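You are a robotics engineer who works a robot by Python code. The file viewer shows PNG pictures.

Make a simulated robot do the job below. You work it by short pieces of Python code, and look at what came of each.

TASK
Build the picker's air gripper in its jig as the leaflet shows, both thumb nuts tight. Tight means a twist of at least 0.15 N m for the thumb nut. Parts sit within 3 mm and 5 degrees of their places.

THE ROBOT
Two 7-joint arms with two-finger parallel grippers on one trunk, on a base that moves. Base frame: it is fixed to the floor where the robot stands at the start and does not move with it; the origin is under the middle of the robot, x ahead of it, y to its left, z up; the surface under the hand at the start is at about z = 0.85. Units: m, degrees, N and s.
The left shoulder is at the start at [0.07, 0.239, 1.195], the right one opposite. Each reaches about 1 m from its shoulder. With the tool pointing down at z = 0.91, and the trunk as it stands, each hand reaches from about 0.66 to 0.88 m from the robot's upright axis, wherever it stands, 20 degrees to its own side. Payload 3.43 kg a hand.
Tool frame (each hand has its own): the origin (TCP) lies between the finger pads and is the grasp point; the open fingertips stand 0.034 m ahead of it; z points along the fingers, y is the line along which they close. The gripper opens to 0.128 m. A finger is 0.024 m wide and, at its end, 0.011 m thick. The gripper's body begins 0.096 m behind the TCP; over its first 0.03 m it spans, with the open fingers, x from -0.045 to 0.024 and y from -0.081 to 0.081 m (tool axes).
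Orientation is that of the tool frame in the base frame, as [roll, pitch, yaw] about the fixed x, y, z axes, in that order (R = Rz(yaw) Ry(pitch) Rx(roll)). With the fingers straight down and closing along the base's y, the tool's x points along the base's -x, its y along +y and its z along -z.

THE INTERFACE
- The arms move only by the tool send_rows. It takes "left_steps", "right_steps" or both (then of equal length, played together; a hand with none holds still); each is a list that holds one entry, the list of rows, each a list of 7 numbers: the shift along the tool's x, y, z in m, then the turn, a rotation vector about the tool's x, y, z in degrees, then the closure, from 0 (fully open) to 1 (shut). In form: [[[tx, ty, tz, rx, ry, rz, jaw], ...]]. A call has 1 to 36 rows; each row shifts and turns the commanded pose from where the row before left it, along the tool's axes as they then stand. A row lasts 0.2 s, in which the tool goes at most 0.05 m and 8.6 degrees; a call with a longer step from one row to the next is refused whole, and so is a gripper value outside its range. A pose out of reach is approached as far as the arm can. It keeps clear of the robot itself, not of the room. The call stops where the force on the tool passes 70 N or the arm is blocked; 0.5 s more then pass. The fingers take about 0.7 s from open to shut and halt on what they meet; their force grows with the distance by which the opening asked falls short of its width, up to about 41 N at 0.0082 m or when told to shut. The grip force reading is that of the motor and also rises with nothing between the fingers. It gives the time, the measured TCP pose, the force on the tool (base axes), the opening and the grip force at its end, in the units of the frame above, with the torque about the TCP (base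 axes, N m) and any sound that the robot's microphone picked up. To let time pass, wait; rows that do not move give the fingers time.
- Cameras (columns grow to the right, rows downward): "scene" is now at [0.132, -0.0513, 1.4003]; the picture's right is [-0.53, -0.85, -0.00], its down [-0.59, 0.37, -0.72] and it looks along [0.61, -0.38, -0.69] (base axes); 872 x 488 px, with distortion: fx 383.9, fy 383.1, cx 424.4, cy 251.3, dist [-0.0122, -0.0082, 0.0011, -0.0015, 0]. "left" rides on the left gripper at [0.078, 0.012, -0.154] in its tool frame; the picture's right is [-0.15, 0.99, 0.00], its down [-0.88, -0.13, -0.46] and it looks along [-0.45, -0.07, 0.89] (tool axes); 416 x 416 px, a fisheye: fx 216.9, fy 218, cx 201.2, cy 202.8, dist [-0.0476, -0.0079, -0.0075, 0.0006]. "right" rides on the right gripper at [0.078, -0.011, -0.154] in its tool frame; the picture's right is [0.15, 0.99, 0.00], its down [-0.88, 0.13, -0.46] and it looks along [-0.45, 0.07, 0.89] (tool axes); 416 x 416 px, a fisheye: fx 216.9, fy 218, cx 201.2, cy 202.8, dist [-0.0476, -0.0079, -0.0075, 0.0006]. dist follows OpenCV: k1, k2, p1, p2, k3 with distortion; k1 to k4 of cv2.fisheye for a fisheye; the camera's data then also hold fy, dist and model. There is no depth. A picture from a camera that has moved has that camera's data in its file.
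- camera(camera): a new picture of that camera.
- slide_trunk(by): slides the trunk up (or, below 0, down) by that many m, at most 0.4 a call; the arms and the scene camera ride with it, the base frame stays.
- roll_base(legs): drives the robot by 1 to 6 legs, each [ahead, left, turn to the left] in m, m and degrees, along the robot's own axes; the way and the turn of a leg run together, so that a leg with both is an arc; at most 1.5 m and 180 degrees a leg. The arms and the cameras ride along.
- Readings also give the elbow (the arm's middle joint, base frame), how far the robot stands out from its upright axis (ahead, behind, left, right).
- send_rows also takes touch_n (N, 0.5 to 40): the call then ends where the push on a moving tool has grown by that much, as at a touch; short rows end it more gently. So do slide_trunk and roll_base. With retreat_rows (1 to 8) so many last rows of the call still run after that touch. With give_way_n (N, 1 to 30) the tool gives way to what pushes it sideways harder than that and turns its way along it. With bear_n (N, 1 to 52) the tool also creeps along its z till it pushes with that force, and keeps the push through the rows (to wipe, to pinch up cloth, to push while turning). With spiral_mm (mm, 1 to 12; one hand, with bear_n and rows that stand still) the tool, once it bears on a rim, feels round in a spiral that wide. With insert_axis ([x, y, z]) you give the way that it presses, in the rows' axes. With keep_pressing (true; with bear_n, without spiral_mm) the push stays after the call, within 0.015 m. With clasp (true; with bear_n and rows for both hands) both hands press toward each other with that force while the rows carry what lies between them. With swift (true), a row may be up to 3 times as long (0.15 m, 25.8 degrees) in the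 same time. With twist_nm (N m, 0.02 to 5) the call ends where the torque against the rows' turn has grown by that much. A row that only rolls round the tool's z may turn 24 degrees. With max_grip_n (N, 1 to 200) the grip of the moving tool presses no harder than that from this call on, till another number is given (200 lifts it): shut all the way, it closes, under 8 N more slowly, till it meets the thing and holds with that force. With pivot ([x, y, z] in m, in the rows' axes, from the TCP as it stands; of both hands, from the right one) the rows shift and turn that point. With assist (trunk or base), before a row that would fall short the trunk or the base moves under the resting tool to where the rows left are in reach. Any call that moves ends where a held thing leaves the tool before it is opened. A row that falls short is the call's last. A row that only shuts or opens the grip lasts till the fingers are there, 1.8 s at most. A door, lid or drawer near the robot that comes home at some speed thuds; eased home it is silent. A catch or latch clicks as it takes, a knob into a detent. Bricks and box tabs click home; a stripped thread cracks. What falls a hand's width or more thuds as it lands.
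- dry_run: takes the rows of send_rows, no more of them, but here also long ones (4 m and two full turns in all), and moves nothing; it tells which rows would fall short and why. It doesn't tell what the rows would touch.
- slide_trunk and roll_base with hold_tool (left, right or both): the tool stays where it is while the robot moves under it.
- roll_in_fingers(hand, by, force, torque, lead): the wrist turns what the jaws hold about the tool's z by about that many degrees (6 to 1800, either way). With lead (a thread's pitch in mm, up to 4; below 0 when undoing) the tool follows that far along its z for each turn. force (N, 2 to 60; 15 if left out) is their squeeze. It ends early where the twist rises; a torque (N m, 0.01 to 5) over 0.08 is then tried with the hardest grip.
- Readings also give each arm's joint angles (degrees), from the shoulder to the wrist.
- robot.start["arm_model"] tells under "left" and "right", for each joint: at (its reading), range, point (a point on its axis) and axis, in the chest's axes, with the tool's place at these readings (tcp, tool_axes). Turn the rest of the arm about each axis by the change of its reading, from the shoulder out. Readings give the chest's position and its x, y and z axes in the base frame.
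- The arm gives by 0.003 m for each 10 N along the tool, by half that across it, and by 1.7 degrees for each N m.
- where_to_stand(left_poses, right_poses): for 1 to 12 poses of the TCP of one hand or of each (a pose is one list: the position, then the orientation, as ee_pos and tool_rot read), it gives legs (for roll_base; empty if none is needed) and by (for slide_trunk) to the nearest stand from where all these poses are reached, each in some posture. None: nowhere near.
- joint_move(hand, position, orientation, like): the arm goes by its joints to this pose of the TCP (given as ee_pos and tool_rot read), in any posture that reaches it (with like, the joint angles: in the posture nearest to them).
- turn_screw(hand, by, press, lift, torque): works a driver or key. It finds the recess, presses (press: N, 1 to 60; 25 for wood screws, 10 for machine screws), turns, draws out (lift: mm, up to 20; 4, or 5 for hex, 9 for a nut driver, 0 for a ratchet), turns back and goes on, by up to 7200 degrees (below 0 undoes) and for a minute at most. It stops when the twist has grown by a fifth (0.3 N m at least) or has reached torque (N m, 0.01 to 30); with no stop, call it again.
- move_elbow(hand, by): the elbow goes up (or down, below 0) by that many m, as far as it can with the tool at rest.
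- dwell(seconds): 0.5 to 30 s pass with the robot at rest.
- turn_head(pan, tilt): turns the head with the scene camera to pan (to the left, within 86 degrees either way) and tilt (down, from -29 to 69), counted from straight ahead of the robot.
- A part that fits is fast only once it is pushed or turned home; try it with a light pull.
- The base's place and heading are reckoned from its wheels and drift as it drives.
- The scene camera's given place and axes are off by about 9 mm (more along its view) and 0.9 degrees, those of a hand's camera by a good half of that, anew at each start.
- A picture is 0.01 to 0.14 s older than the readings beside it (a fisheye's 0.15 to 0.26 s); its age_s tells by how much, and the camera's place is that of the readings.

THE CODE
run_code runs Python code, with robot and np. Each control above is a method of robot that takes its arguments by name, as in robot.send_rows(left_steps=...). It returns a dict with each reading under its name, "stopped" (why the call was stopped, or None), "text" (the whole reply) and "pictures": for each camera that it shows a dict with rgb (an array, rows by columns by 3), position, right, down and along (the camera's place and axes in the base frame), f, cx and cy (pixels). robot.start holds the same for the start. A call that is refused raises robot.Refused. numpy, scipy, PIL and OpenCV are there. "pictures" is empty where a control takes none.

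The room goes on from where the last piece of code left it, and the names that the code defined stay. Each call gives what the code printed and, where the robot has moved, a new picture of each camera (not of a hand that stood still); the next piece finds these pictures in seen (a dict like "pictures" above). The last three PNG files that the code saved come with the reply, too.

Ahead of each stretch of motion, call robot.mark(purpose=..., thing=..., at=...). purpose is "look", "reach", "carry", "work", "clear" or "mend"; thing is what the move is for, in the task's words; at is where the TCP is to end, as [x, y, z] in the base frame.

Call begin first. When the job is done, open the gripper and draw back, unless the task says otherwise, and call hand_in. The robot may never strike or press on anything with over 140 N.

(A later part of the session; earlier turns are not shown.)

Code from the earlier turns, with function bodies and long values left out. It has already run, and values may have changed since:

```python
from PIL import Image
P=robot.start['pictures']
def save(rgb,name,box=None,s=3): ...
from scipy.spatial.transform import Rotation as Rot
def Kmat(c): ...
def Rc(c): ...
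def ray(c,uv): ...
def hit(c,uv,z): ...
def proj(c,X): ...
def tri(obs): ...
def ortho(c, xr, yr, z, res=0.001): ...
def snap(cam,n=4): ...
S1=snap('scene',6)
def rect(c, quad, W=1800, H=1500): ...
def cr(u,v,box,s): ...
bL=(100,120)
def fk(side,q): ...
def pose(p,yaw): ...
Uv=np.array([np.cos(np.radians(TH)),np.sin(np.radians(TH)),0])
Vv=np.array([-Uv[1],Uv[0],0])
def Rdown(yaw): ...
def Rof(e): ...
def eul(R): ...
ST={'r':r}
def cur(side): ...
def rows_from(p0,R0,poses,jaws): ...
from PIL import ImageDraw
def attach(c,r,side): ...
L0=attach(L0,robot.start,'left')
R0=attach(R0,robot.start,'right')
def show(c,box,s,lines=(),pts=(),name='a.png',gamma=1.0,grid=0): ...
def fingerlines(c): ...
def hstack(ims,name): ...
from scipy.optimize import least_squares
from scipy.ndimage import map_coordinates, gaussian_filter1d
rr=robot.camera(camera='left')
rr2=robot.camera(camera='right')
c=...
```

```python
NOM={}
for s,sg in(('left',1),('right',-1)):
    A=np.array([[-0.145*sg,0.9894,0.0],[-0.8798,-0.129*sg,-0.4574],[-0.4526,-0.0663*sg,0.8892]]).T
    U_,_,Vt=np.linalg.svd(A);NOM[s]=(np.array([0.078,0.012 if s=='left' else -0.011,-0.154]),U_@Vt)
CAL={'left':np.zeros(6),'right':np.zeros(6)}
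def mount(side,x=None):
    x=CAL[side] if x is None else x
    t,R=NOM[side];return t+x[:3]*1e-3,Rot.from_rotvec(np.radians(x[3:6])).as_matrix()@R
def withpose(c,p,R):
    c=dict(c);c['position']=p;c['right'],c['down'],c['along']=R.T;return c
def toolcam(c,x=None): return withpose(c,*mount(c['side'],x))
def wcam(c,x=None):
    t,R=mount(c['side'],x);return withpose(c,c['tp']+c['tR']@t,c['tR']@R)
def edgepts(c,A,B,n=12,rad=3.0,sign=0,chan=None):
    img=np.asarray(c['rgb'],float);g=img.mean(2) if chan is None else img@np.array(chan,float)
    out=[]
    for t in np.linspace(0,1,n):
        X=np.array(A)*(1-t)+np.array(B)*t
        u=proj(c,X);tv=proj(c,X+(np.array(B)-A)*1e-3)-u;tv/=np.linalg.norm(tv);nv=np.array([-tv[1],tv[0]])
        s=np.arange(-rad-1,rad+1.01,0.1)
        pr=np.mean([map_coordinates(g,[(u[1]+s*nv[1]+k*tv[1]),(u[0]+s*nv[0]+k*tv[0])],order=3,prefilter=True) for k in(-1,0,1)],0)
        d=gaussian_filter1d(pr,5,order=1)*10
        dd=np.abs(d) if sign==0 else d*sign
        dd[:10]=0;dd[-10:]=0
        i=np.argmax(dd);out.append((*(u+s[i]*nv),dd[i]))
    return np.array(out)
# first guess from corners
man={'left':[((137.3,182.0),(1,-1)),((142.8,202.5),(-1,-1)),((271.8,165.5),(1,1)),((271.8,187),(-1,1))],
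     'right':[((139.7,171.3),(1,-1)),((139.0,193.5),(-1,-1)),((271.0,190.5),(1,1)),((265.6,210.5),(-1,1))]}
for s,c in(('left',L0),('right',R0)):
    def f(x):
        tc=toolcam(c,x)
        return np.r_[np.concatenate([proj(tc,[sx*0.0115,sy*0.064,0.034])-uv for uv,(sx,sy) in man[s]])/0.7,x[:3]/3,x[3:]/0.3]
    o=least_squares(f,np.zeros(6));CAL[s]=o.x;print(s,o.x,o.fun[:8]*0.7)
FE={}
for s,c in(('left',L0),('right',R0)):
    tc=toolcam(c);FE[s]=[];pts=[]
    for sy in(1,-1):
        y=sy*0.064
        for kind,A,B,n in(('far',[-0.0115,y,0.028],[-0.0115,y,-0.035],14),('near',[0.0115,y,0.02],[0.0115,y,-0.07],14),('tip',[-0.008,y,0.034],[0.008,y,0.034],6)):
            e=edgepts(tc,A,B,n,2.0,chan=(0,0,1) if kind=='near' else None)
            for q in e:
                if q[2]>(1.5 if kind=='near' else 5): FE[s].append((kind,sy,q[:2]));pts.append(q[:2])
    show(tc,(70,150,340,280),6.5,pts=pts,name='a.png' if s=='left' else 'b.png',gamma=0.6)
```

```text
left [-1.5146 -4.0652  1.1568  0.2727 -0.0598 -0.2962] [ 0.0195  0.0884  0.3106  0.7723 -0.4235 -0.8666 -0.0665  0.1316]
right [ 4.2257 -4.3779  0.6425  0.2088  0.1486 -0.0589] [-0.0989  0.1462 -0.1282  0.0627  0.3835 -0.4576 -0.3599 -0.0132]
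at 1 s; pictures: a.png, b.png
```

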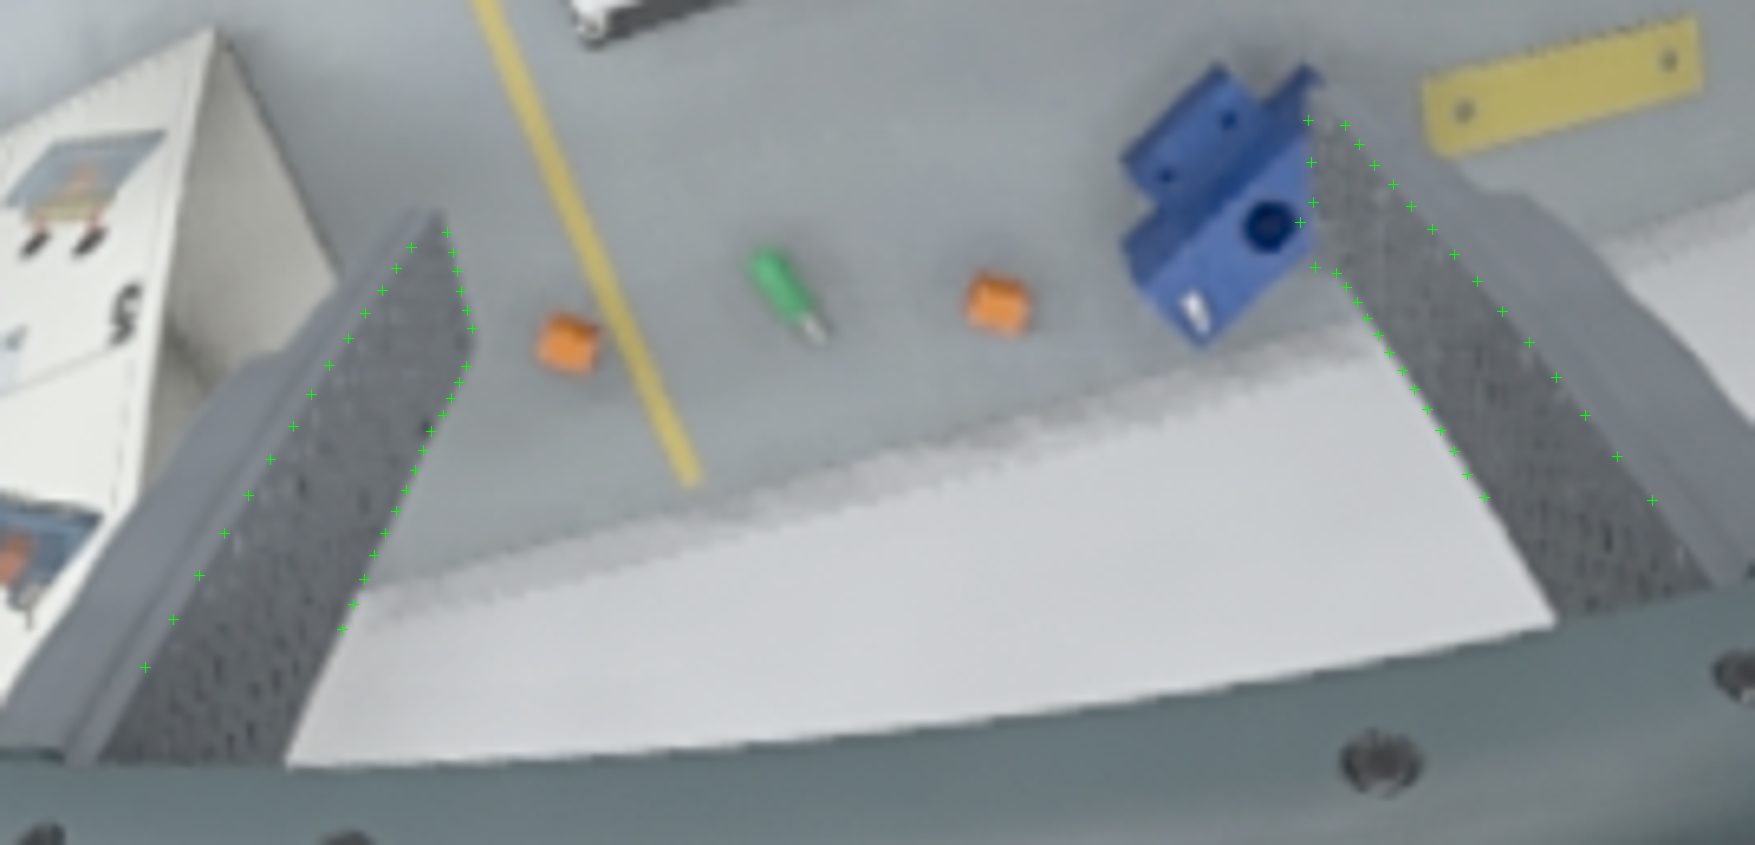

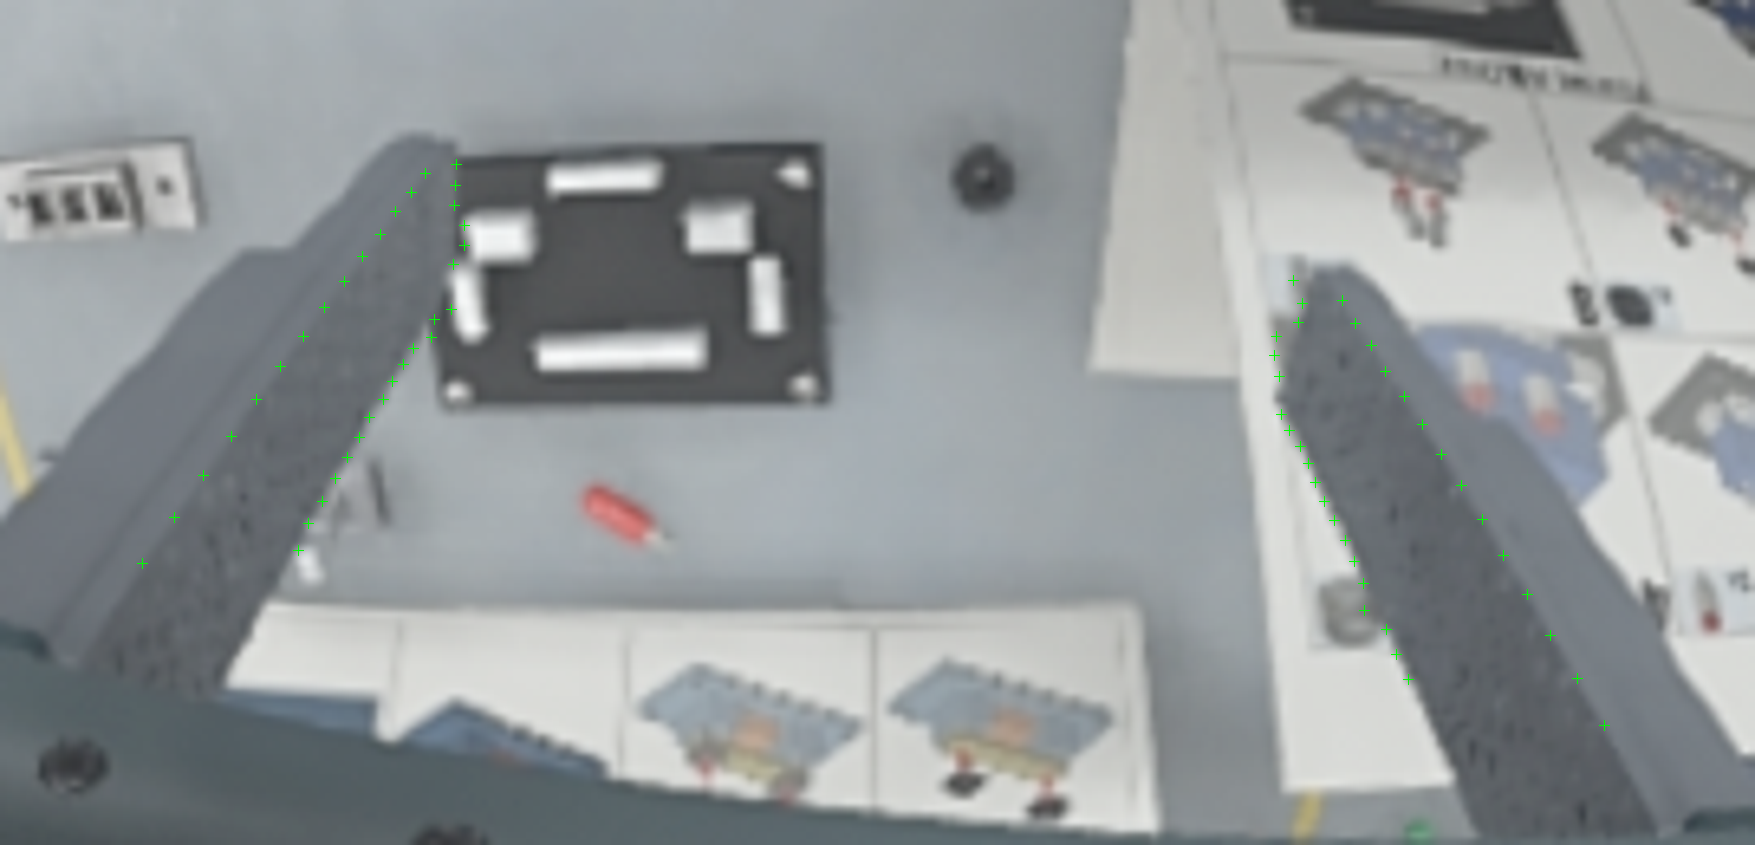

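```python
def blob(c,uv,rad=5,dark=True,chan=None,it=3):
    img=np.asarray(c['rgb'],float);g=img.mean(2) if chan is None else img@np.array(chan,float)
    u=np.array(uv,float)
    for _ in range(it):
        xs=np.arange(-rad,rad+.01,0.25);X,Y=np.meshgrid(xs,xs);m=np.hypot(X,Y)<=rad
        v=map_coordinates(g,[u[1]+Y,u[0]+X],order=1)
        if dark:v=-v
        ring=m&(np.hypot(X,Y)>rad-1)
        bg=np.median(v[ring]);pk=v[m].max()
        w=np.clip((v-bg)/(pk-bg)-0.3,0,0.4)*m
        u=u+np.array([(w*X).sum(),(w*Y).sum()])/w.sum()
    return u
SCR={'left':[blob(L0,u,9) for u in[(76,281),(122,282),(282,267),(338,254)]],'right':[blob(R0,u,9) for u in[(81,268),(139,281),(291,293),(333,290)]]}
print(SCR)
def line_res(tc,uv,A,B):
    d=ray(tc,uv);n=np.cross(np.array(A)-tc['position'],np.array(B)-tc['position']);n/=np.linalg.norm(n)
    return (d@n)*217
FEA={s:{(k,sy):np.array([u for kk,ss,u in FE[s] if kk==k and ss==sy]) for k in('far','near','tip') for sy in(1,-1)} for s in FE}
def finger_res(side,x,g):
    c=L0 if side=='left' else R0;tc=toolcam(c,x);out=[]
    w=0.0115+g[0]*1e-3;zt=0.034+g[1]*1e-3;h=0.064+g[2]*1e-3
    for (k,sy),uv in FEA[side].items():
        if len(uv)==0: continue
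        y=sy*h
        A,B={'far':([-w,y,0],[-w,y,0.03]),'near':([w+g[7]*1e-3,y,0],[w+g[7]*1e-3,y,0.03]),'tip':([-w,y,zt],[w,y,zt])}[k]
        out.append(line_res(tc,uv,A,B)/0.6)
    sx=0.024+g[3]*1e-3;sz=-0.11+g[4]*1e-3
    for uv,y in zip(SCR[side],(-0.06-g[5]*1e-3,-0.035-g[6]*1e-3,0.035+g[6]*1e-3,0.06+g[5]*1e-3)):
        out.append((proj(tc,[sx,y,sz])-uv)/0.5)
    return np.concatenate(out)
GP=np.array([1,0.4,0.3,3,20,20,20,0.4])
def f(z):
    return np.r_[finger_res('left',z[:6],z[12:]),finger_res('right',z[6:12],z[12:]),z[:3]/3,z[3:6]/0.3,z[6:9]/3,z[9:12]/0.3,z[12:]/GP]
o=least_squares(f,np.r_[CAL['left'],CAL['right'],np.zeros(8)],loss='soft_l1')
print(o.x[:6],o.x[6:12],o.x[12:]);print(np.round(o.fun,1))
print(np.sqrt(np.diag(np.linalg.inv(o.jac.T@o.jac))))
CAL['left']=o.x[:6];CAL['right']=o.x[6:12];GEO=o.x[12:]
```

```text
{'left': [array([ 75.654 , 279.5347]), array([122.185 , 281.3546]), array([281.8311, 266.7377]), array([338.1056, 253.3654])], 'right': [array([ 81.0696, 267.1619]), array([138.61  , 281.2802]), array([290.6739, 292.7541]), array([333.2176, 289.6104])]}
[-0.7767 -3.0607  0.03    0.3555 -0.4926 -0.0101] [ 3.7862 -3.9401  0.1587  0.4079  0.187  -0.0865] [ 0.1075 -0.0056 -0.0123 -0.8015  5.7896 -7.8166 -6.3204  0.0012]
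[-3.3  0.3  0.3  0.4  0.2  0.3  0.2  0.4  0.4  0.3  0.2  0.3  0.2  0.6 -0.1  0.2  0.2  0.2 -0.7 -0.4 -0.1  0.1  0.   0.  -0.2 -0.   0.1  0.2  0.8
  0.4 -0.6  0.  -0.4 -0.3 -0.1 -0.1 -0.2  0.1 -0.1 -0.5 -0.5 -0.2  0.1  0.1  0.2 -0.2 -0.  -0.4 -0.1  0.3 -0.1  0.1 -0.  -0.1  0.  -0.1 -2.   1.2
  0.9  0.4 -0.7 -0.6 -0.6 -0.4 -0.  -0.1 -0.6  0.2 -0.2  0.4  0.5 -0.3 -0.4 -0.1 -0.4 -0.3  0.3  0.2 -0.1 -0.3 -0.1  0.2  0.1 -0.2 -3.   0.1 -0.3
 -0.2  3.3  0.8  2.7  0.2  0.1 -0.1  0.3 -0.5 -0.1 -0.1 -0.2 -0.2 -0.6  0.6  0.3  0.   0.2 -0.5  0.   0.   0.   0.2  0.2 -0.1  0.1 -0.3  0.2  0.3
 -0.7 -0.4 -0.6 -0.1 -0.3  0.1 -0.   0.  -0.  -0.1  0.2  0.1  0.2 -0.   0.4 -2.5 -3.5  0.9  0.5 -3.5  0.1  2.8  2.6 -0.1 -0.1 -0.1 -0.3  0.7  0.5
 -0.6 -0.4 -0.2 -0.3 -0.  -0.3 -1.   0.   1.2 -1.6 -0.   1.3 -1.3  0.1  1.4  0.6 -0.3  0.1 -0.  -0.  -0.3  0.3 -0.4 -0.3  0. ]
[0.5626 0.3768 1.0017 0.0943 0.1783 0.1279 0.5686 0.5524 1.0055 0.1168 0.1731 0.1699 0.2183 0.3944 0.2767 1.0835 1.236  0.9866 0.5597 0.3908]
at 1 s; pictures: none, as the robot has not moved
```

```python
JAW={'left':0.0,'right':0.0}
def jaw_for(gap): return float(np.clip(1-gap/0.128,0,1))
def brief(r,sides=('left','right')):
    print('t',r['time'],'stopped',r['stopped'])
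    for s in sides:
        print(s,'p',r[s+'_ee_pos'],'rot',r[s+'_tool_rot'],'F',r[s+'_force'],'T',r[s+'_ft_torque'],'gap',r[s+'_finger_gap'],'gf',r[s+'_gripper_force'],'\n   q',r[s+'_joint angles'],'elbow',r[s+'_elbow'])
    known=('time','left_','right_','trunk travel','robot x','stands out','chest','head pan')
    for l in r['text'].split('\n'):
        if not l.startswith(known): print('  >>',l)
def path(side,wps,jaw=None,v=0.042,w=7.5,blend=0.03,n=None,jaw_span=(0,0.7),start=None):
    """wps: list of (p,R). polyline with rounded corners, eased speed"""
    p0,Rr=start if start is not None else cur(side)
    Ps=[p0]+[np.array(p,float) for p,_ in wps];Rs=[Rr]
    for _,R in wps: Rs.append(Rs[-1] if R is None else R)
    seg=[max(np.linalg.norm(Ps[i+1]-Ps[i]),np.degrees(Rot.from_matrix(Rs[i].T@Rs[i+1]).magnitude())*v/w,1e-6) for i in range(len(wps))]
    S=np.r_[0,np.cumsum(seg)];L=S[-1]
    def lin(s):
        i=int(np.clip(np.searchsorted(S,s)-1,0,len(seg)-1));t=np.clip((s-S[i])/seg[i],0,1)
        return Ps[i]*(1-t)+Ps[i+1]*t, Rs[i]@Rot.from_rotvec(Rot.from_matrix(Rs[i].T@Rs[i+1]).as_rotvec()*t).as_matrix()
    def at(s):
        for k in range(1,len(S)-1):
            b=min(blend,seg[k-1]*0.5,seg[k]*0.5)
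            if abs(s-S[k])<b:
                t=(s-S[k]+b)/(2*b);a,_=lin(S[k]-b);c,_=lin(S[k]+b)
                return (1-t)**2*a+2*t*(1-t)*Ps[k]+t*t*c, lin(s)[1]
        return lin(s)
    def prof(N):
        sp=np.minimum(1,np.minimum(np.arange(1,N+1)/2.5,np.arange(N,0,-1)/3.0));return sp
    N=n
    if N is None:
        N=2
        while L/prof(N).sum()*prof(N).max()>v: N+=1
    ss=np.cumsum(prof(N));ss=ss/ss[-1]*L
    poses=[at(s) for s in ss]
    j0=JAW[side];j1=j0 if jaw is None else jaw
    js=[float(j0+(j1-j0)*np.clip(((i+1)/N-jaw_span[0])/(jaw_span[1]-jaw_span[0]),0,1)) for i in range(N)]
    return rows_from(p0,Rr,poses,js)
LOG=[]
def send(left=None,right=None,quiet=False,**kw):
    a={}
    if left is not None and right is not None:
        N=max(len(left),len(right))
        left=left+[[0,0,0,0,0,0,left[-1][6]]]*(N-len(left));right=right+[[0,0,0,0,0,0,right[-1][6]]]*(N-len(right))
    if left is not None:a['left_steps']=[left]
    if right is not None:a['right_steps']=[right]
    r=robot.send_rows(**a,**kw);ST['r']=r;LOG.append(r['text'])
    if left is not None:JAW['left']=left[-1][6]
    if right is not None:JAW['right']=right[-1][6]
    if not quiet: brief(r,[s for s,x in(('left',left),('right',right)) if x is not None])
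    return r
def dry(left=None,right=None):
    a={}
    if left is not None:a['left_steps']=[left]
    if right is not None:a['right_steps']=[right]
    t=robot.dry_run(**a)['text'];return t
def go(side,wps,jaw=None,kw={},**k):
    rows=path(side,wps,jaw,**k)
    t=dry(**{side:rows})
    if 'every row is in reach' not in t: print('DRY:',t);raise RuntimeError('not in reach')
    return send(**{side:rows},**kw)
def hsnap(side,n=5):
    c=attach(snap(side,n),ST['r'],side);c['nom']=(c['position'].copy(),Rc(c).copy());return wcam(c)
L0['nom']=(L0['position'].copy(),Rc(L0).copy());R0['nom']=(R0['position'].copy(),Rc(R0).copy())
L0=wcam(L0);R0=wcam(R0)
print('nut1',tri([(L0,blob(L0,(59,101),5)),(R0,blob(R0,(221,177),7))]))
print('bore',hit(L0,cr(826,323,bL,5),0.90))
robot.mark(purpose='reach',thing='body of the air gripper',at=[0.692,0.0,0.904])
r=go('left',[((0.675,-0.008,1.0),Rdown(43))],jaw=jaw_for(0.122))
L1=hsnap('left')
print(L1['tR'].T@(L1['nom'][0]-L1['tp']),'\n',(L1['tR'].T@L1['nom'][1]).T)
show(L1,(100,100,320,270),7,name='a.png',gamma=0.7,grid=10)
```

```text
nut1 (array([ 0.4117, -0.462 ,  0.8523]), [array([-0.1,  0.3]), array([ 0.2, -0.2])])
bore [ 0.6985 -0.0002  0.9   ]
t 4.1 stopped None
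left p [0.6741, -0.0071, 1.002] rot [179.9, 0.3, -137.0] F [0.8, -0.1, 0.4] T [-0.01, 0.04, -0.02] gap 0.1219 gf 0.0 
   q [96.2, 10.3, -93.3, 75.0, -83.9, 89.4, -72.5] elbow [0.4947, 0.2874, 1.2394]
  >> left joints allow a turn about the tool's z of: [100.0, -250.0]
[ 0.0782  0.0109 -0.1536] 
 [[-0.145   0.9894  0.0008]
 [-0.8812 -0.1289 -0.4547]
 [-0.4499 -0.0666  0.8907]]
at 4 s; pictures: scene, left, a.png
```

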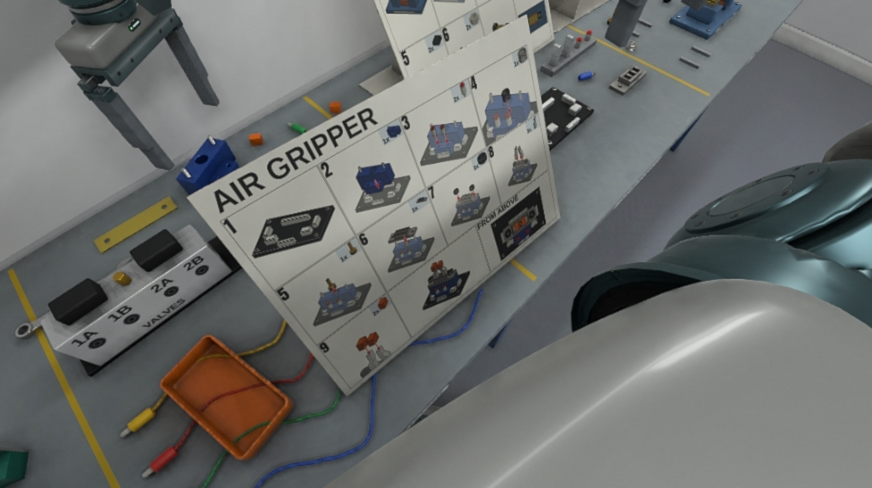

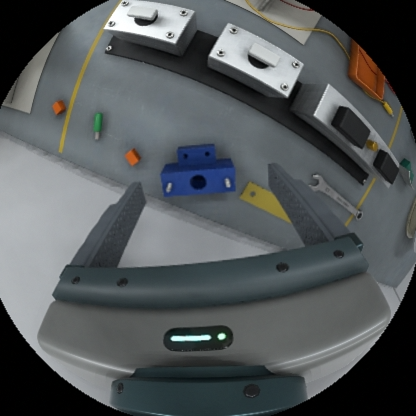

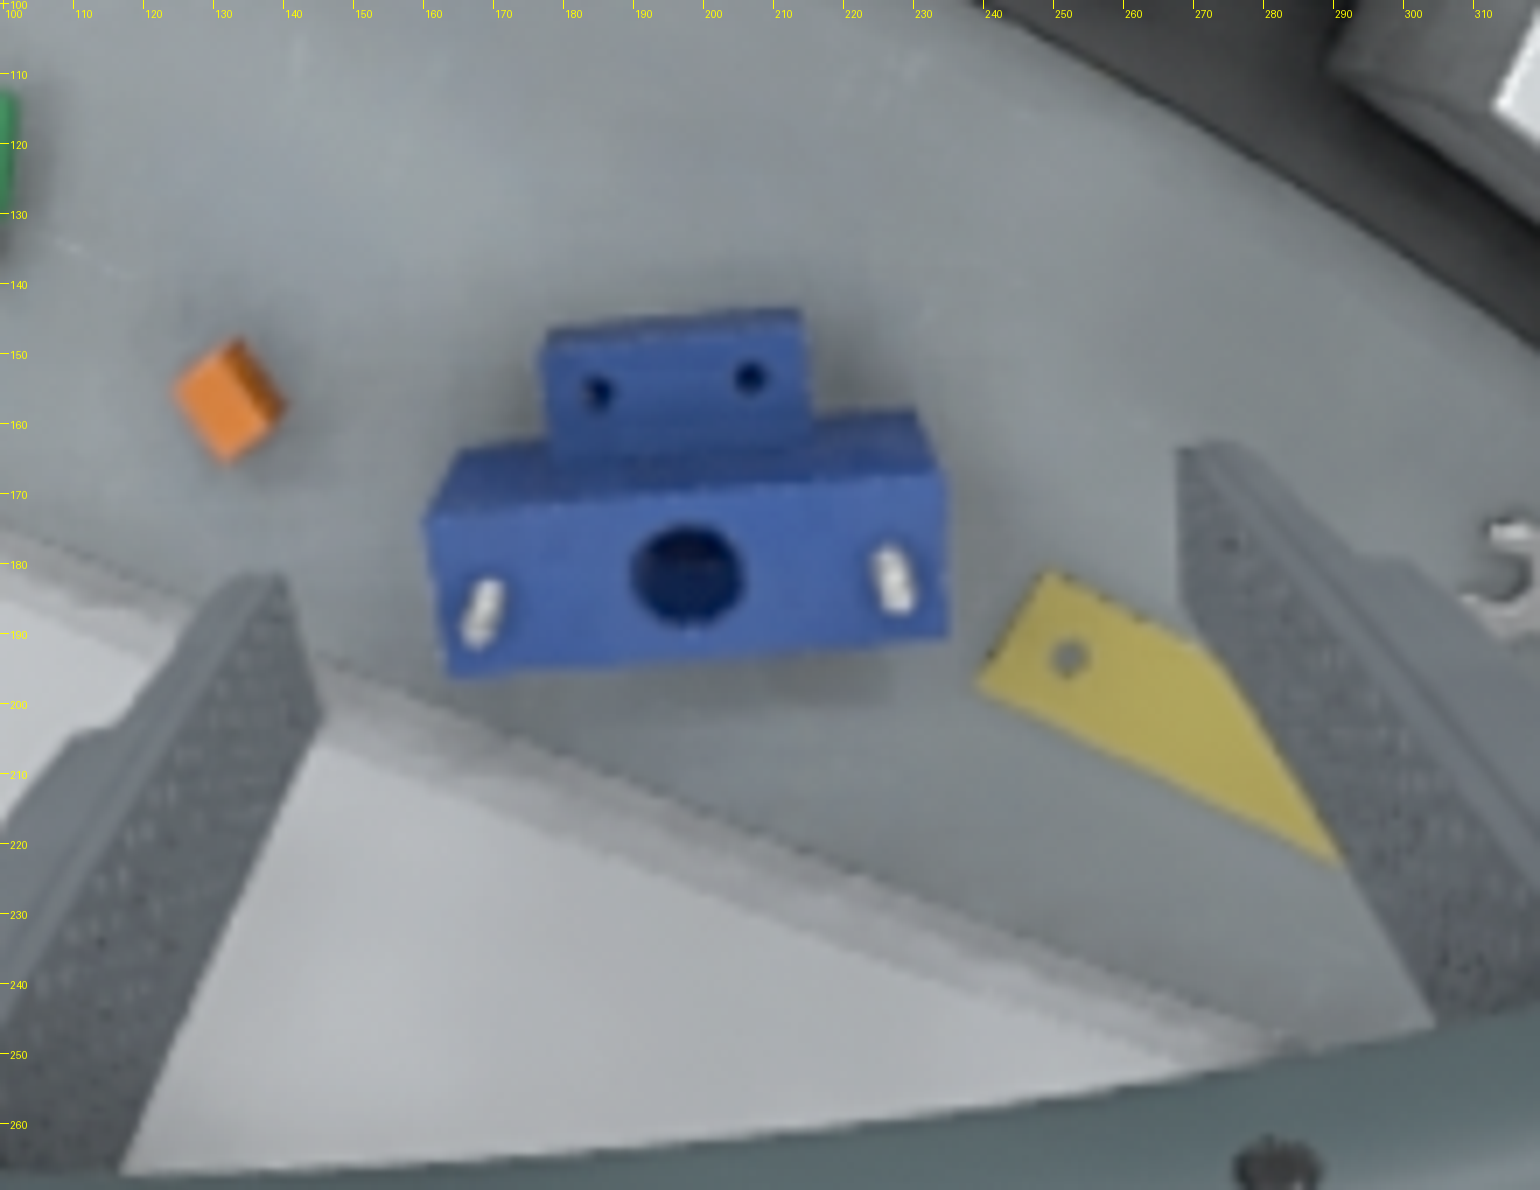

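```python
def campose_tool(c):
    t,R=NOM[c['side']];Rt=c['nom'][1]@R.T
    U_,_,Vt=np.linalg.svd(Rt);Rt=U_@Vt
    return c['nom'][0]-Rt@t,Rt
for c in(L0,L1,R0):
    p,R=campose_tool(c);print(p,eul(R),'| read',c['tp'],eul(c['tR']))
def usecam(c):
    c=dict(c);c.setdefault('rp',c['tp']);c.setdefault('rR',c['tR']);c['tp'],c['tR']=campose_tool(c);return wcam(c)
for nm,(a,b) in (('read',(L0,L1)),('cam',(usecam(L0),usecam(L1)))):
    print(nm)
    for n,u0,u1,rad,dark in(('bore',(264.8,184.2),(198,181.7),11,1),('p1',(249.2,176.6),(185,155.7),4,1),('p2',(258.6,168),(206.7,153.3),4,1),('hole',(294.8,166.6),(252.3,193.3),4,1),('screw',(161,154),(109,48),4,0)):
        r0=rad if n!='bore' else 6
        print(n,tri([(a,blob(a,u0,r0*0.8,dark)),(b,blob(b,u1,rad,dark))]))
    print('tape',tri([(a,(176,224.2)),(b,(61.5,152))]))
```

```text
[ 0.5819 -0.1193  1.1687] [ 179.834    -0.1604 -179.993 ] | read [ 0.5826 -0.1186  1.1675] [179.9  -0.2 179.9]
[ 0.6744 -0.0084  1.0013] [ 179.919     0.1221 -137.0026] | read [ 0.6741 -0.0071  1.002 ] [ 179.9    0.3 -137. ]
[ 0.3352 -0.5124  1.1559] [ 179.9601   -0.2255 -179.9165] | read [ 0.3349 -0.5135  1.1567] [179.9  -0.2 180. ]
read
bore (array([0.7105, 0.0074, 0.8733]), [array([ 0.3, -0.1]), array([-0.5, -0.1])])
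p1 (array([ 0.6936, -0.0264,  0.8571]), [array([ 0.2, -0.2]), array([-0.5, -0. ])])
p2 (array([ 0.67  , -0.0058,  0.8731]), [array([ 0.2, -0.1]), array([-0.4, -0.1])])
hole (array([0.6845, 0.0937, 0.8516]), [array([0.4, 0.2]), array([-0.3, -0.7])])
screw (array([ 0.6077, -0.2232,  0.843 ]), [array([-0.7,  1.6]), array([ 2.3, -1.2])])
tape (array([ 0.8161, -0.2274,  0.8265]), [array([-0. , -0.1]), array([-0.1,  0.1])])
cam
bore (array([0.7078, 0.0051, 0.8798]), [array([-0.1,  0. ]), array([0.1, 0. ])])
p1 (array([ 0.6913, -0.0281,  0.8636]), [array([ 0., -0.]), array([-0.,  0.])])
p2 (array([ 0.6691, -0.0071,  0.8757]), [array([-0.1,  0. ]), array([0.2, 0. ])])
hole (array([0.6868, 0.0968, 0.8431]), [array([0.1, 0. ]), array([-0. , -0.1])])
screw (array([ 0.6075, -0.2235,  0.8452]), [array([-0.7,  1.7]), array([ 2.5, -1.3])])
tape (array([ 0.8132, -0.2264,  0.8314]), [array([-0. , -0.2]), array([-0.2,  0.3])])
at 4 s; pictures: none, as the robot has not moved
```

```python
L0,L1,R0=usecam(L0),usecam(L1),usecam(R0)
def hsnap(side,n=5):
    c=attach(snap(side,n),ST['r'],side);c['nom']=(c['position'].copy(),Rc(c).copy());c=usecam(c);ST[side]=(ST['r']['time'],c['tp'],c['tR']);return c
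def cur(side):
    c=robot.camera(camera=side)['pictures'][side]
    return campose_tool({'side':side,'nom':(np.array(c['position']),Rc(c))})
from scipy.ndimage import spline_filter
def prep(c):
    if '_sp' not in c or c['_spid']!=id(c['rgb']):
        c['_sp']=[spline_filter(np.asarray(c['rgb'],float)[...,k],3) for k in range(3)];c['_spid']=id(c['rgb'])
    return c['_sp']
def find_edges(c,X,T,rad=2.0):
    sp=prep(c);u=proj(c,X);tv=proj(c,X+T*1e-4)-u;tv/=np.linalg.norm(tv,axis=1)[:,None];nv=np.c_[-tv[:,1],tv[:,0]]
    s=np.arange(-rad-1,rad+1.01,0.1)
    D=0
    for ch in sp:
        pr=np.mean([map_coordinates(ch,[u[:,1:2]+s*nv[:,1:2]+k*tv[:,1:2],u[:,0:1]+s*nv[:,0:1]+k*tv[:,0:1]],order=3,prefilter=False) for k in(-0.7,0,0.7)],0)
        D=D+(gaussian_filter1d(pr,4,order=1,axis=1)*10)**2
    D=np.sqrt(D/3);Dw=D*np.exp(-0.5*(s/(rad*1.2))**2);Dw[:,:9]=0;Dw[:,-9:]=0
    i=Dw.argmax(1)
    for _ in range(8):
        k=np.arange(len(i));i=np.clip(i+np.where(D[k,i+1]>D[k,i],1,np.where(D[k,i-1]>D[k,i],-1,0)),5,len(s)-6)
    ok=np.abs(s[i])<=rad
    return u+s[i][:,None]*nv,nv,D[np.arange(len(i)),i]*ok
def seg(A,B,n=8,a=0.12,b=0.88):
    A,B=np.array(A,float),np.array(B,float);t=np.linspace(a,b,n)[:,None];d=(B-A)/np.linalg.norm(B-A)
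    return A+(B-A)*t,np.tile(d,(n,1))
def circ(C,r,n=16,a0=0,a1=360):
    a=np.radians(np.linspace(a0,a1,n,endpoint=(a1-a0)<360))
    return np.array(C)+r*np.c_[np.cos(a),np.sin(a),0*a],np.c_[-np.sin(a),np.cos(a),0*a]
def place(parts,p,R):
    X=np.vstack([a for a,_ in parts]);T=np.vstack([b for _,b in parts]);return X@R.T+p,T@R.T
def Rz(d): return Rot.from_euler('z',d,degrees=True).as_matrix()
def efit(fun,x0,sig,rads=(3,2,1.5,1.2),thr=3,verbose=True,mu=None):
    """fun(x)-> list of (cam,X,T)"""
    x=np.array(x0,float);mu=x.copy() if mu is None else np.array(mu,float);sig=np.array(sig,float)
    for rad in rads:
        obs=[find_edges(c,X,T,rad) for c,X,T in fun(x)]
        def res(z):
            out=[(((proj(c,X)-u)*nv).sum(1)*(st>thr)/0.3) for (c,X,T),(u,nv,st) in zip(fun(mu+z*sig),obs)]
            return np.r_[np.concatenate(out),z]
        o=least_squares(res,(x-mu)/sig,loss='soft_l1');x=mu+o.x*sig
    sd=np.sqrt(np.diag(np.linalg.inv(o.jac.T@o.jac)))*sig
    if verbose:
        e=o.fun[:-len(x)]*0.3;print('x',np.round(x,4),'\nsd',np.round(sd,4),'rms px',np.round(np.sqrt(np.mean(e[e!=0]**2)),2),'n',(e!=0).sum(),'/',len(e))
    return x
def showfit(c,X,s=10,m=12,name=None,gamma=0.7,lines=(),box=None):
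    u=proj(c,X)
    if box is None: box=(int(u[:,0].min()-m),int(u[:,1].min()-m),int(u[:,0].max()+m),int(u[:,1].max()+m))
    im=show(c,box,s,name=None,gamma=gamma,lines=lines,grid=10);d=ImageDraw.Draw(im)
    for q in u:
        x,y=(q[0]-box[0]+.5)*s-.5,(q[1]-box[1]+.5)*s-.5;d.ellipse([x-1.5,y-1.5,x+1.5,y+1.5],fill=(255,0,255))
    if name:im.save(name)
    return im
# body frame: x to the back, y to the left, origin under the bore
def body_edges(W,Ln,H,Wp,Lp,Hp,rb):
    w,l,lp=W/2,Ln/2,Lp/2
    return [seg([-w,-l,H],[-w,l,H],14),seg([w,-l,H],[w,l,H],14),seg([-w,-l,H],[w,-l,H]),seg([-w,l,H],[w,l,H]),
            seg([-w,-l,0],[-w,-lp-0.003,0],5),seg([-w,l,0],[-w,lp+0.003,0],5),seg([-w,-l,0],[-w,-l,H],5),seg([-w,l,0],[-w,l,H],5),
            seg([-w-Wp,-lp,0],[-w-Wp,lp,0],10),seg([-w-Wp,-lp,Hp],[-w-0.003,-lp,Hp],6),seg([-w-Wp,lp,Hp],[-w-0.003,lp,Hp],6),circ([0,0,H],rb)]
ZT=0.85
print(hit(L1,[(160,173),(234.5,166.7),(235,190.3),(163.3,196.3),(198,181.7)],0.89),hit(L1,[(165,164),(230,158),(177.5,146.3),(213.5,143.5)],0.85),hit(L1,[(185,155.7),(206.7,153.3)],0.872))
def fb(x): return [(L1,*place(body_edges(*x[3:10]),np.array([x[0],x[1],ZT]),Rz(x[2])))]
xb=efit(fb,[0.703,0.003,39,0.031,0.098,0.04,0.024,0.054,0.022,0.0105],[.01,.01,5,.005,.005,.005,.005,.005,.005,.002])
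showfit(L1,fb(xb)[0][1],12,name='a.png')
```

```text
[[ 0.7222 -0.0455  0.89  ]
 [ 0.6597  0.0297  0.89  ]
 [ 0.6858  0.051   0.89  ]
 [ 0.7491 -0.0245  0.89  ]
 [ 0.7042  0.0029  0.89  ]] [[ 0.7223 -0.045   0.85  ]
 [ 0.6602  0.0287  0.85  ]
 [ 0.6892 -0.044   0.85  ]
 [ 0.6566 -0.0037  0.85  ]] [[ 0.689  -0.0291  0.872 ]
 [ 0.6697 -0.0069  0.872 ]]
x [ 0.7035  0.0023 39.8352  0.0336  0.0966  0.0433  0.0238  0.0511  0.0228  0.0103] 
sd [0.0002 0.0002 0.1732 0.0002 0.0003 0.0006 0.0003 0.0006 0.0031 0.0001] rms px 0.25 n 102 / 102
at 4 s; pictures: a.png
```

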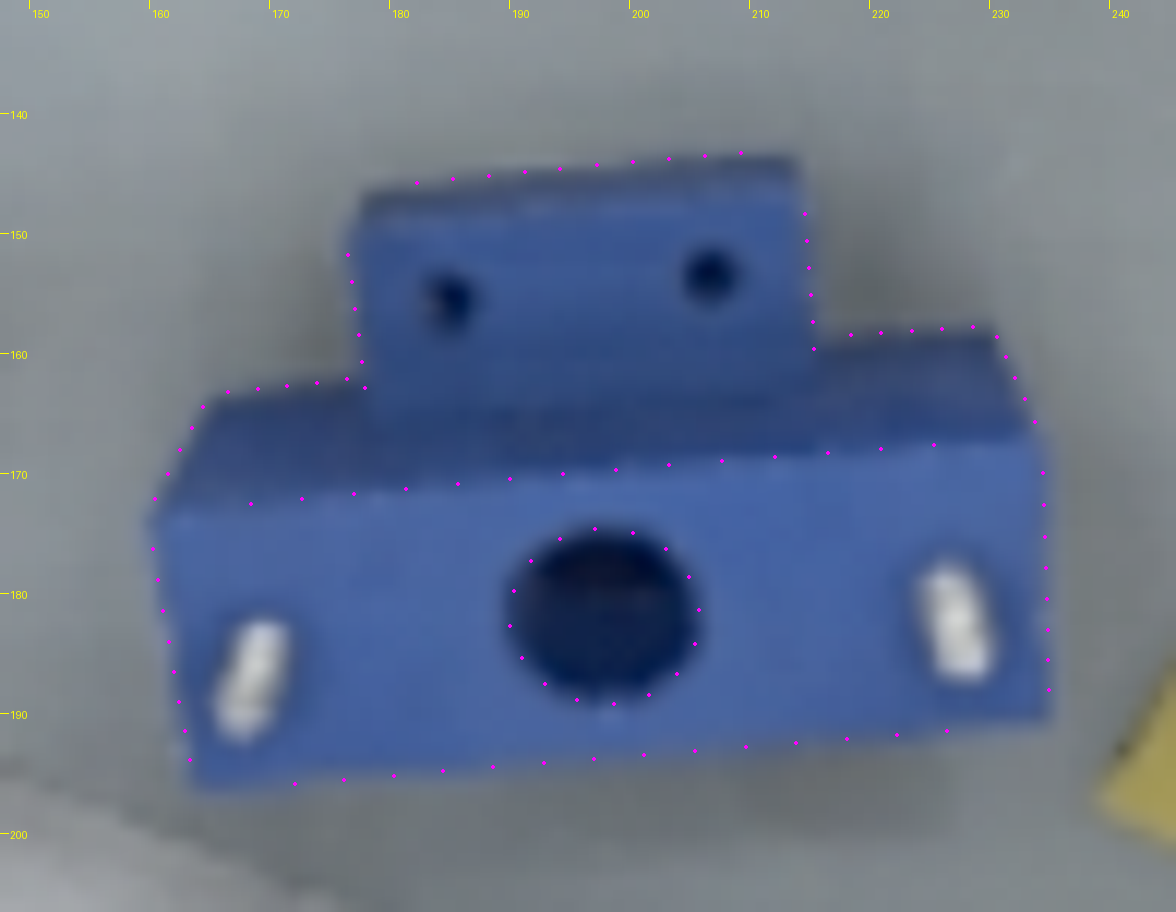

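```python
def uv_(p): p=np.array(p);return np.stack([p@Uv,p@Vv,p[...,2]],-1)
b1=(100,100)
print('edge',uv_(hit(L1,[cr(0,530,b1,7),cr(340,660,b1,7),cr(800,850,b1,7),cr(1280,1040,b1,7)],0.85)))
print('band',uv_(hit(L1,[cr(0,595,b1,7),cr(320,735,b1,7),cr(800,925,b1,7),cr(1170,1065,b1,7)],0.85)))
print('edge0',uv_(hit(L0,[cr(130,600,bL,5),cr(880,398,bL,5),cr(1100,338,bL,5),cr(1575,163,bL,5)],0.85)))
print('band0',uv_(hit(L0,[cr(135,632,bL,5),cr(890,428,bL,5),cr(1110,358,bL,5),cr(1575,178,bL,5)],0.85)))
Rg=Rdown(xb[2]);pg=np.array([xb[0],xb[1],0.904])-0.004*Rz(xb[2])[:,0]
print(uv_(pg),[uv_(pg+Rg@np.array([-0.045,s*0.072,-0.11])) for s in(1,-1)])
S2=snap('scene',4);show(S2,(30,0,270,200),6,name='a.png',grid=10)
```

```text
edge [[ 0.7686 -0.2513  0.85  ]
 [ 0.7641 -0.1628  0.85  ]
 [ 0.7632 -0.0457  0.85  ]
 [ 0.7621  0.1054  0.85  ]]
band [[ 0.7848 -0.2472  0.85  ]
 [ 0.7846 -0.1608  0.85  ]
 [ 0.7827 -0.0355  0.85  ]
 [ 0.782   0.0798  0.85  ]]
edge0 [[ 0.767  -0.5056  0.85  ]
 [ 0.7636 -0.0774  0.85  ]
 [ 0.7662  0.0552  0.85  ]
 [ 0.7509  0.5891  0.85  ]]
band0 [[ 0.7892 -0.5144  0.85  ]
 [ 0.7827 -0.0743  0.85  ]
 [ 0.7801  0.0612  0.85  ]
 [ 0.7635  0.5893  0.85  ]]
[ 0.6919 -0.1086  0.904 ] [array([ 0.6935, -0.0237,  1.014 ]), array([ 0.7675, -0.1472,  1.014 ])]
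at 4 s; pictures: a.png
```

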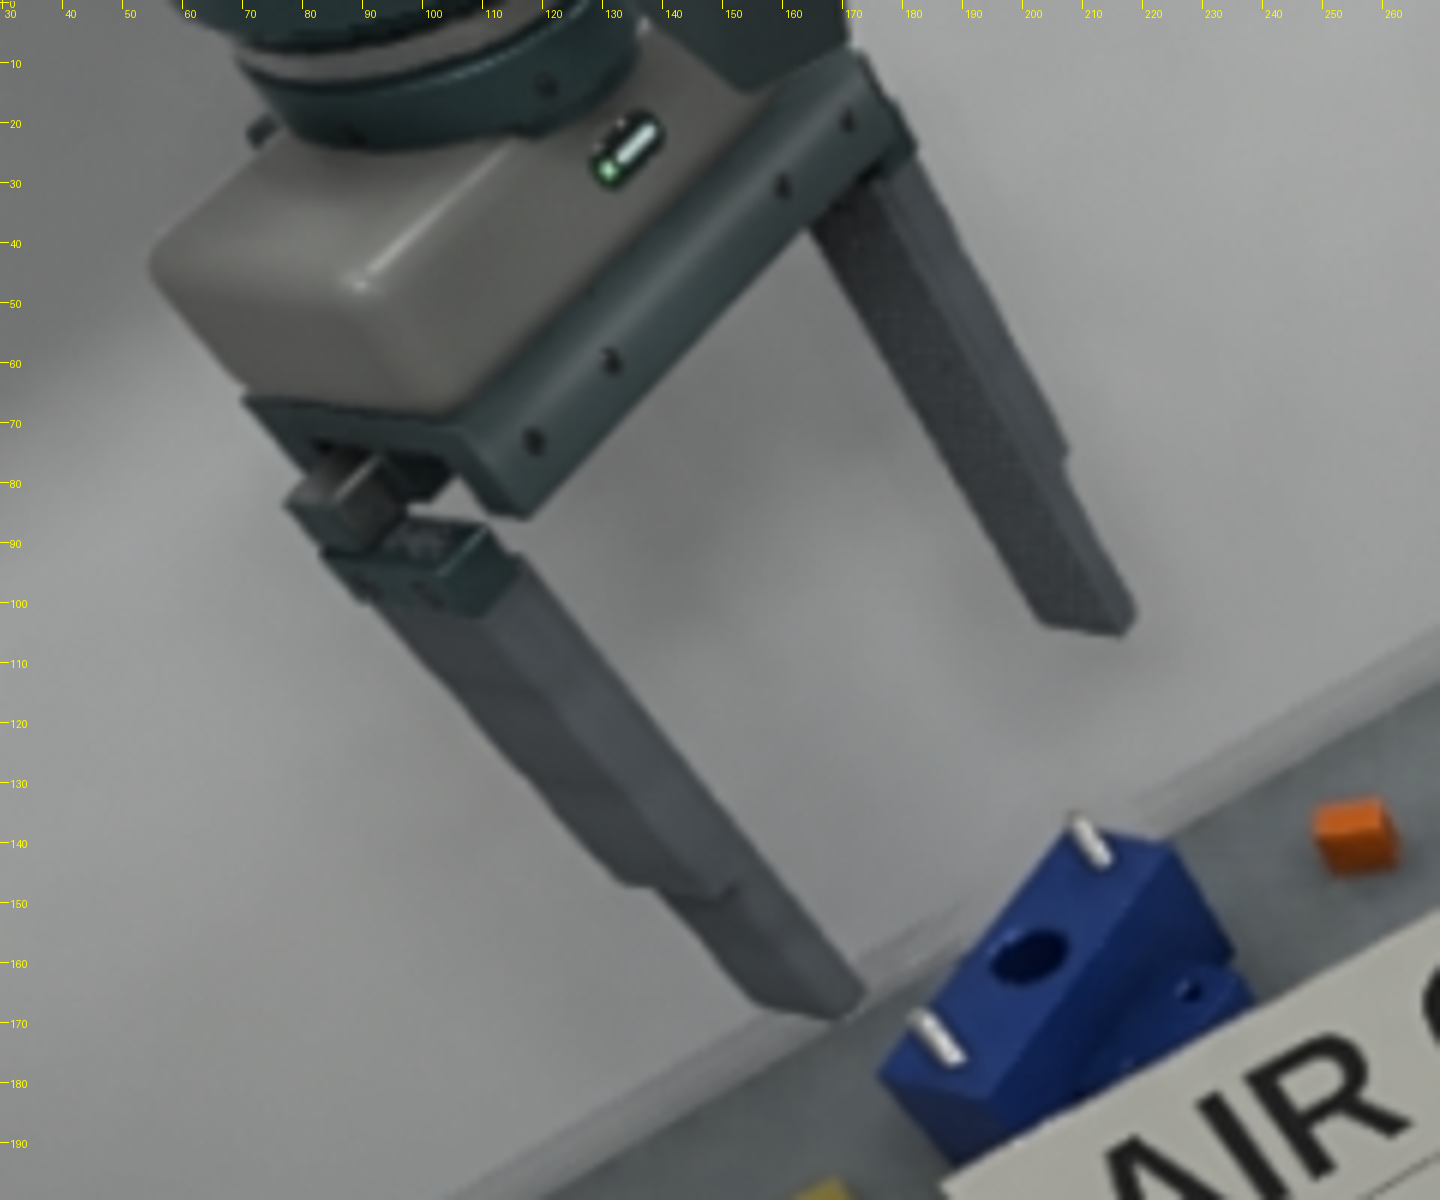

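```python
g=0.122/2
W_=lambda q:L1['tp']+L1['tR']@np.array(q)
pts=[([0.0116,-g,0.034],(216.3,105.5)),([-0.0116,-g,0.034],(203,103.5)),([0.0232,0.0522,-0.1042],(118.7,73.3)),([0.0232,0.0287,-0.1042],(131.6,59.7)),([0.0232,-0.0287,-0.1042],(160,30.7)),([0.0232,-0.0522,-0.1042],(171,19.7))]
def adj(c,x): return withpose(c,c['position']+Rc(c)@x[:3]*1e-3,Rc(c)@Rot.from_rotvec(np.radians(x[3:])).as_matrix())
o=least_squares(lambda x:np.r_[np.concatenate([proj(adj(S2,x),W_(q))-u for q,u in pts])/0.6,x[:3]/5,x[3:]/0.5],np.zeros(6));print(o.x,o.fun)
SCAL=o.x;Sa=adj(S2,SCAL)
def hitplane(c,uv,p,n):
    d=ray(c,uv);return c['position']+d*((p-c['position'])@n)/(d@n)
for uv in[(54.5,44),(70,66),(89,48),(105,68),(117,86),(77,84)]:
    for y in(0.06,0.066):
        print(uv,L1['tR'].T@(hitplane(Sa,uv,W_([0,y,0]),L1['tR'][:,1])-L1['tp']))
print(tri([(Sa,(200.7,158.7)),(L1,(198,181.7))]),tri([(Sa,(227.6,164.7)),(L1,(185,155.7))]))
```

```text
[-2.233  -2.8589 10.9187 -0.2091 -0.2099 -0.3953] [ 0.019  -0.1068 -0.4369 -0.2037  1.0338 -1.0686  0.3611  0.0584 -0.2561  0.4426 -1.0057  0.8535 -0.4466 -0.5718  2.1837 -0.4182 -0.4199 -0.7907]
(54.5, 44) [-0.0246  0.06   -0.1378]
(54.5, 44) [-0.0152  0.066  -0.1426]
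(70, 66) [-0.0289  0.06   -0.1113]
(70, 66) [-0.0194  0.066  -0.1167]
(89, 48) [ 0.0181  0.06   -0.1378]
(89, 48) [ 0.0267  0.066  -0.1426]
(105, 68) [ 0.0189  0.06   -0.1149]
(105, 68) [ 0.0275  0.066  -0.1201]
(117, 86) [ 0.0161  0.06   -0.0918]
(117, 86) [ 0.0247  0.066  -0.0976]
(77, 84) [-0.0417  0.06   -0.0863]
(77, 84) [-0.0319  0.066  -0.0922]
(array([0.7037, 0.0029, 0.8918]), [array([ 0.3, -0.1]), array([0.2, 0.2])]) (array([ 0.6896, -0.0285,  0.8701]), [array([ 0.2, -0.1]), array([0.2, 0.2])])
at 4 s; pictures: none, as the robot has not moved
```

```python
robot.mark(purpose='reach',thing='body of the air gripper',at=[float(x) for x in pg])
rows=path('left',[(pg+[0,0,0.04],Rg),(pg,Rg)],jaw=jaw_for(0.114),v=0.03)
rows+=[[0,0,0,0,0,0,1.0]]
print(dry(left=rows))
r=send(left=rows)
L2=hsnap('left');print(L2['tp'],eul(L2['tR']),pg,eul(Rg))
show(L2,(120,130,300,270),8,name='a.png',gamma=0.7,grid=10)
```

```text
every row is in reach
t 6.6 stopped None
left p [0.6999, 0.0021, 0.9046] rot [-179.5, -0.1, -140.1] F [-0.2, 1.3, 1.1] T [0.1, 0.18, 0.02] gap 0.0981 gf 41.1 
   q [88.5, 9.4, -96.2, 68.8, -89.1, 82.9, -80.6] elbow [0.4979, 0.279, 1.1818]
  >> left joints allow a turn about the tool's z of: [90.0, -250.0]
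[0.7003 0.0011 0.9052] [-179.697    -0.1386 -140.1341] [ 0.7004 -0.0002  0.904 ] [-180.        0.     -140.1648]
at 7 s; pictures: scene, left, a.png
```

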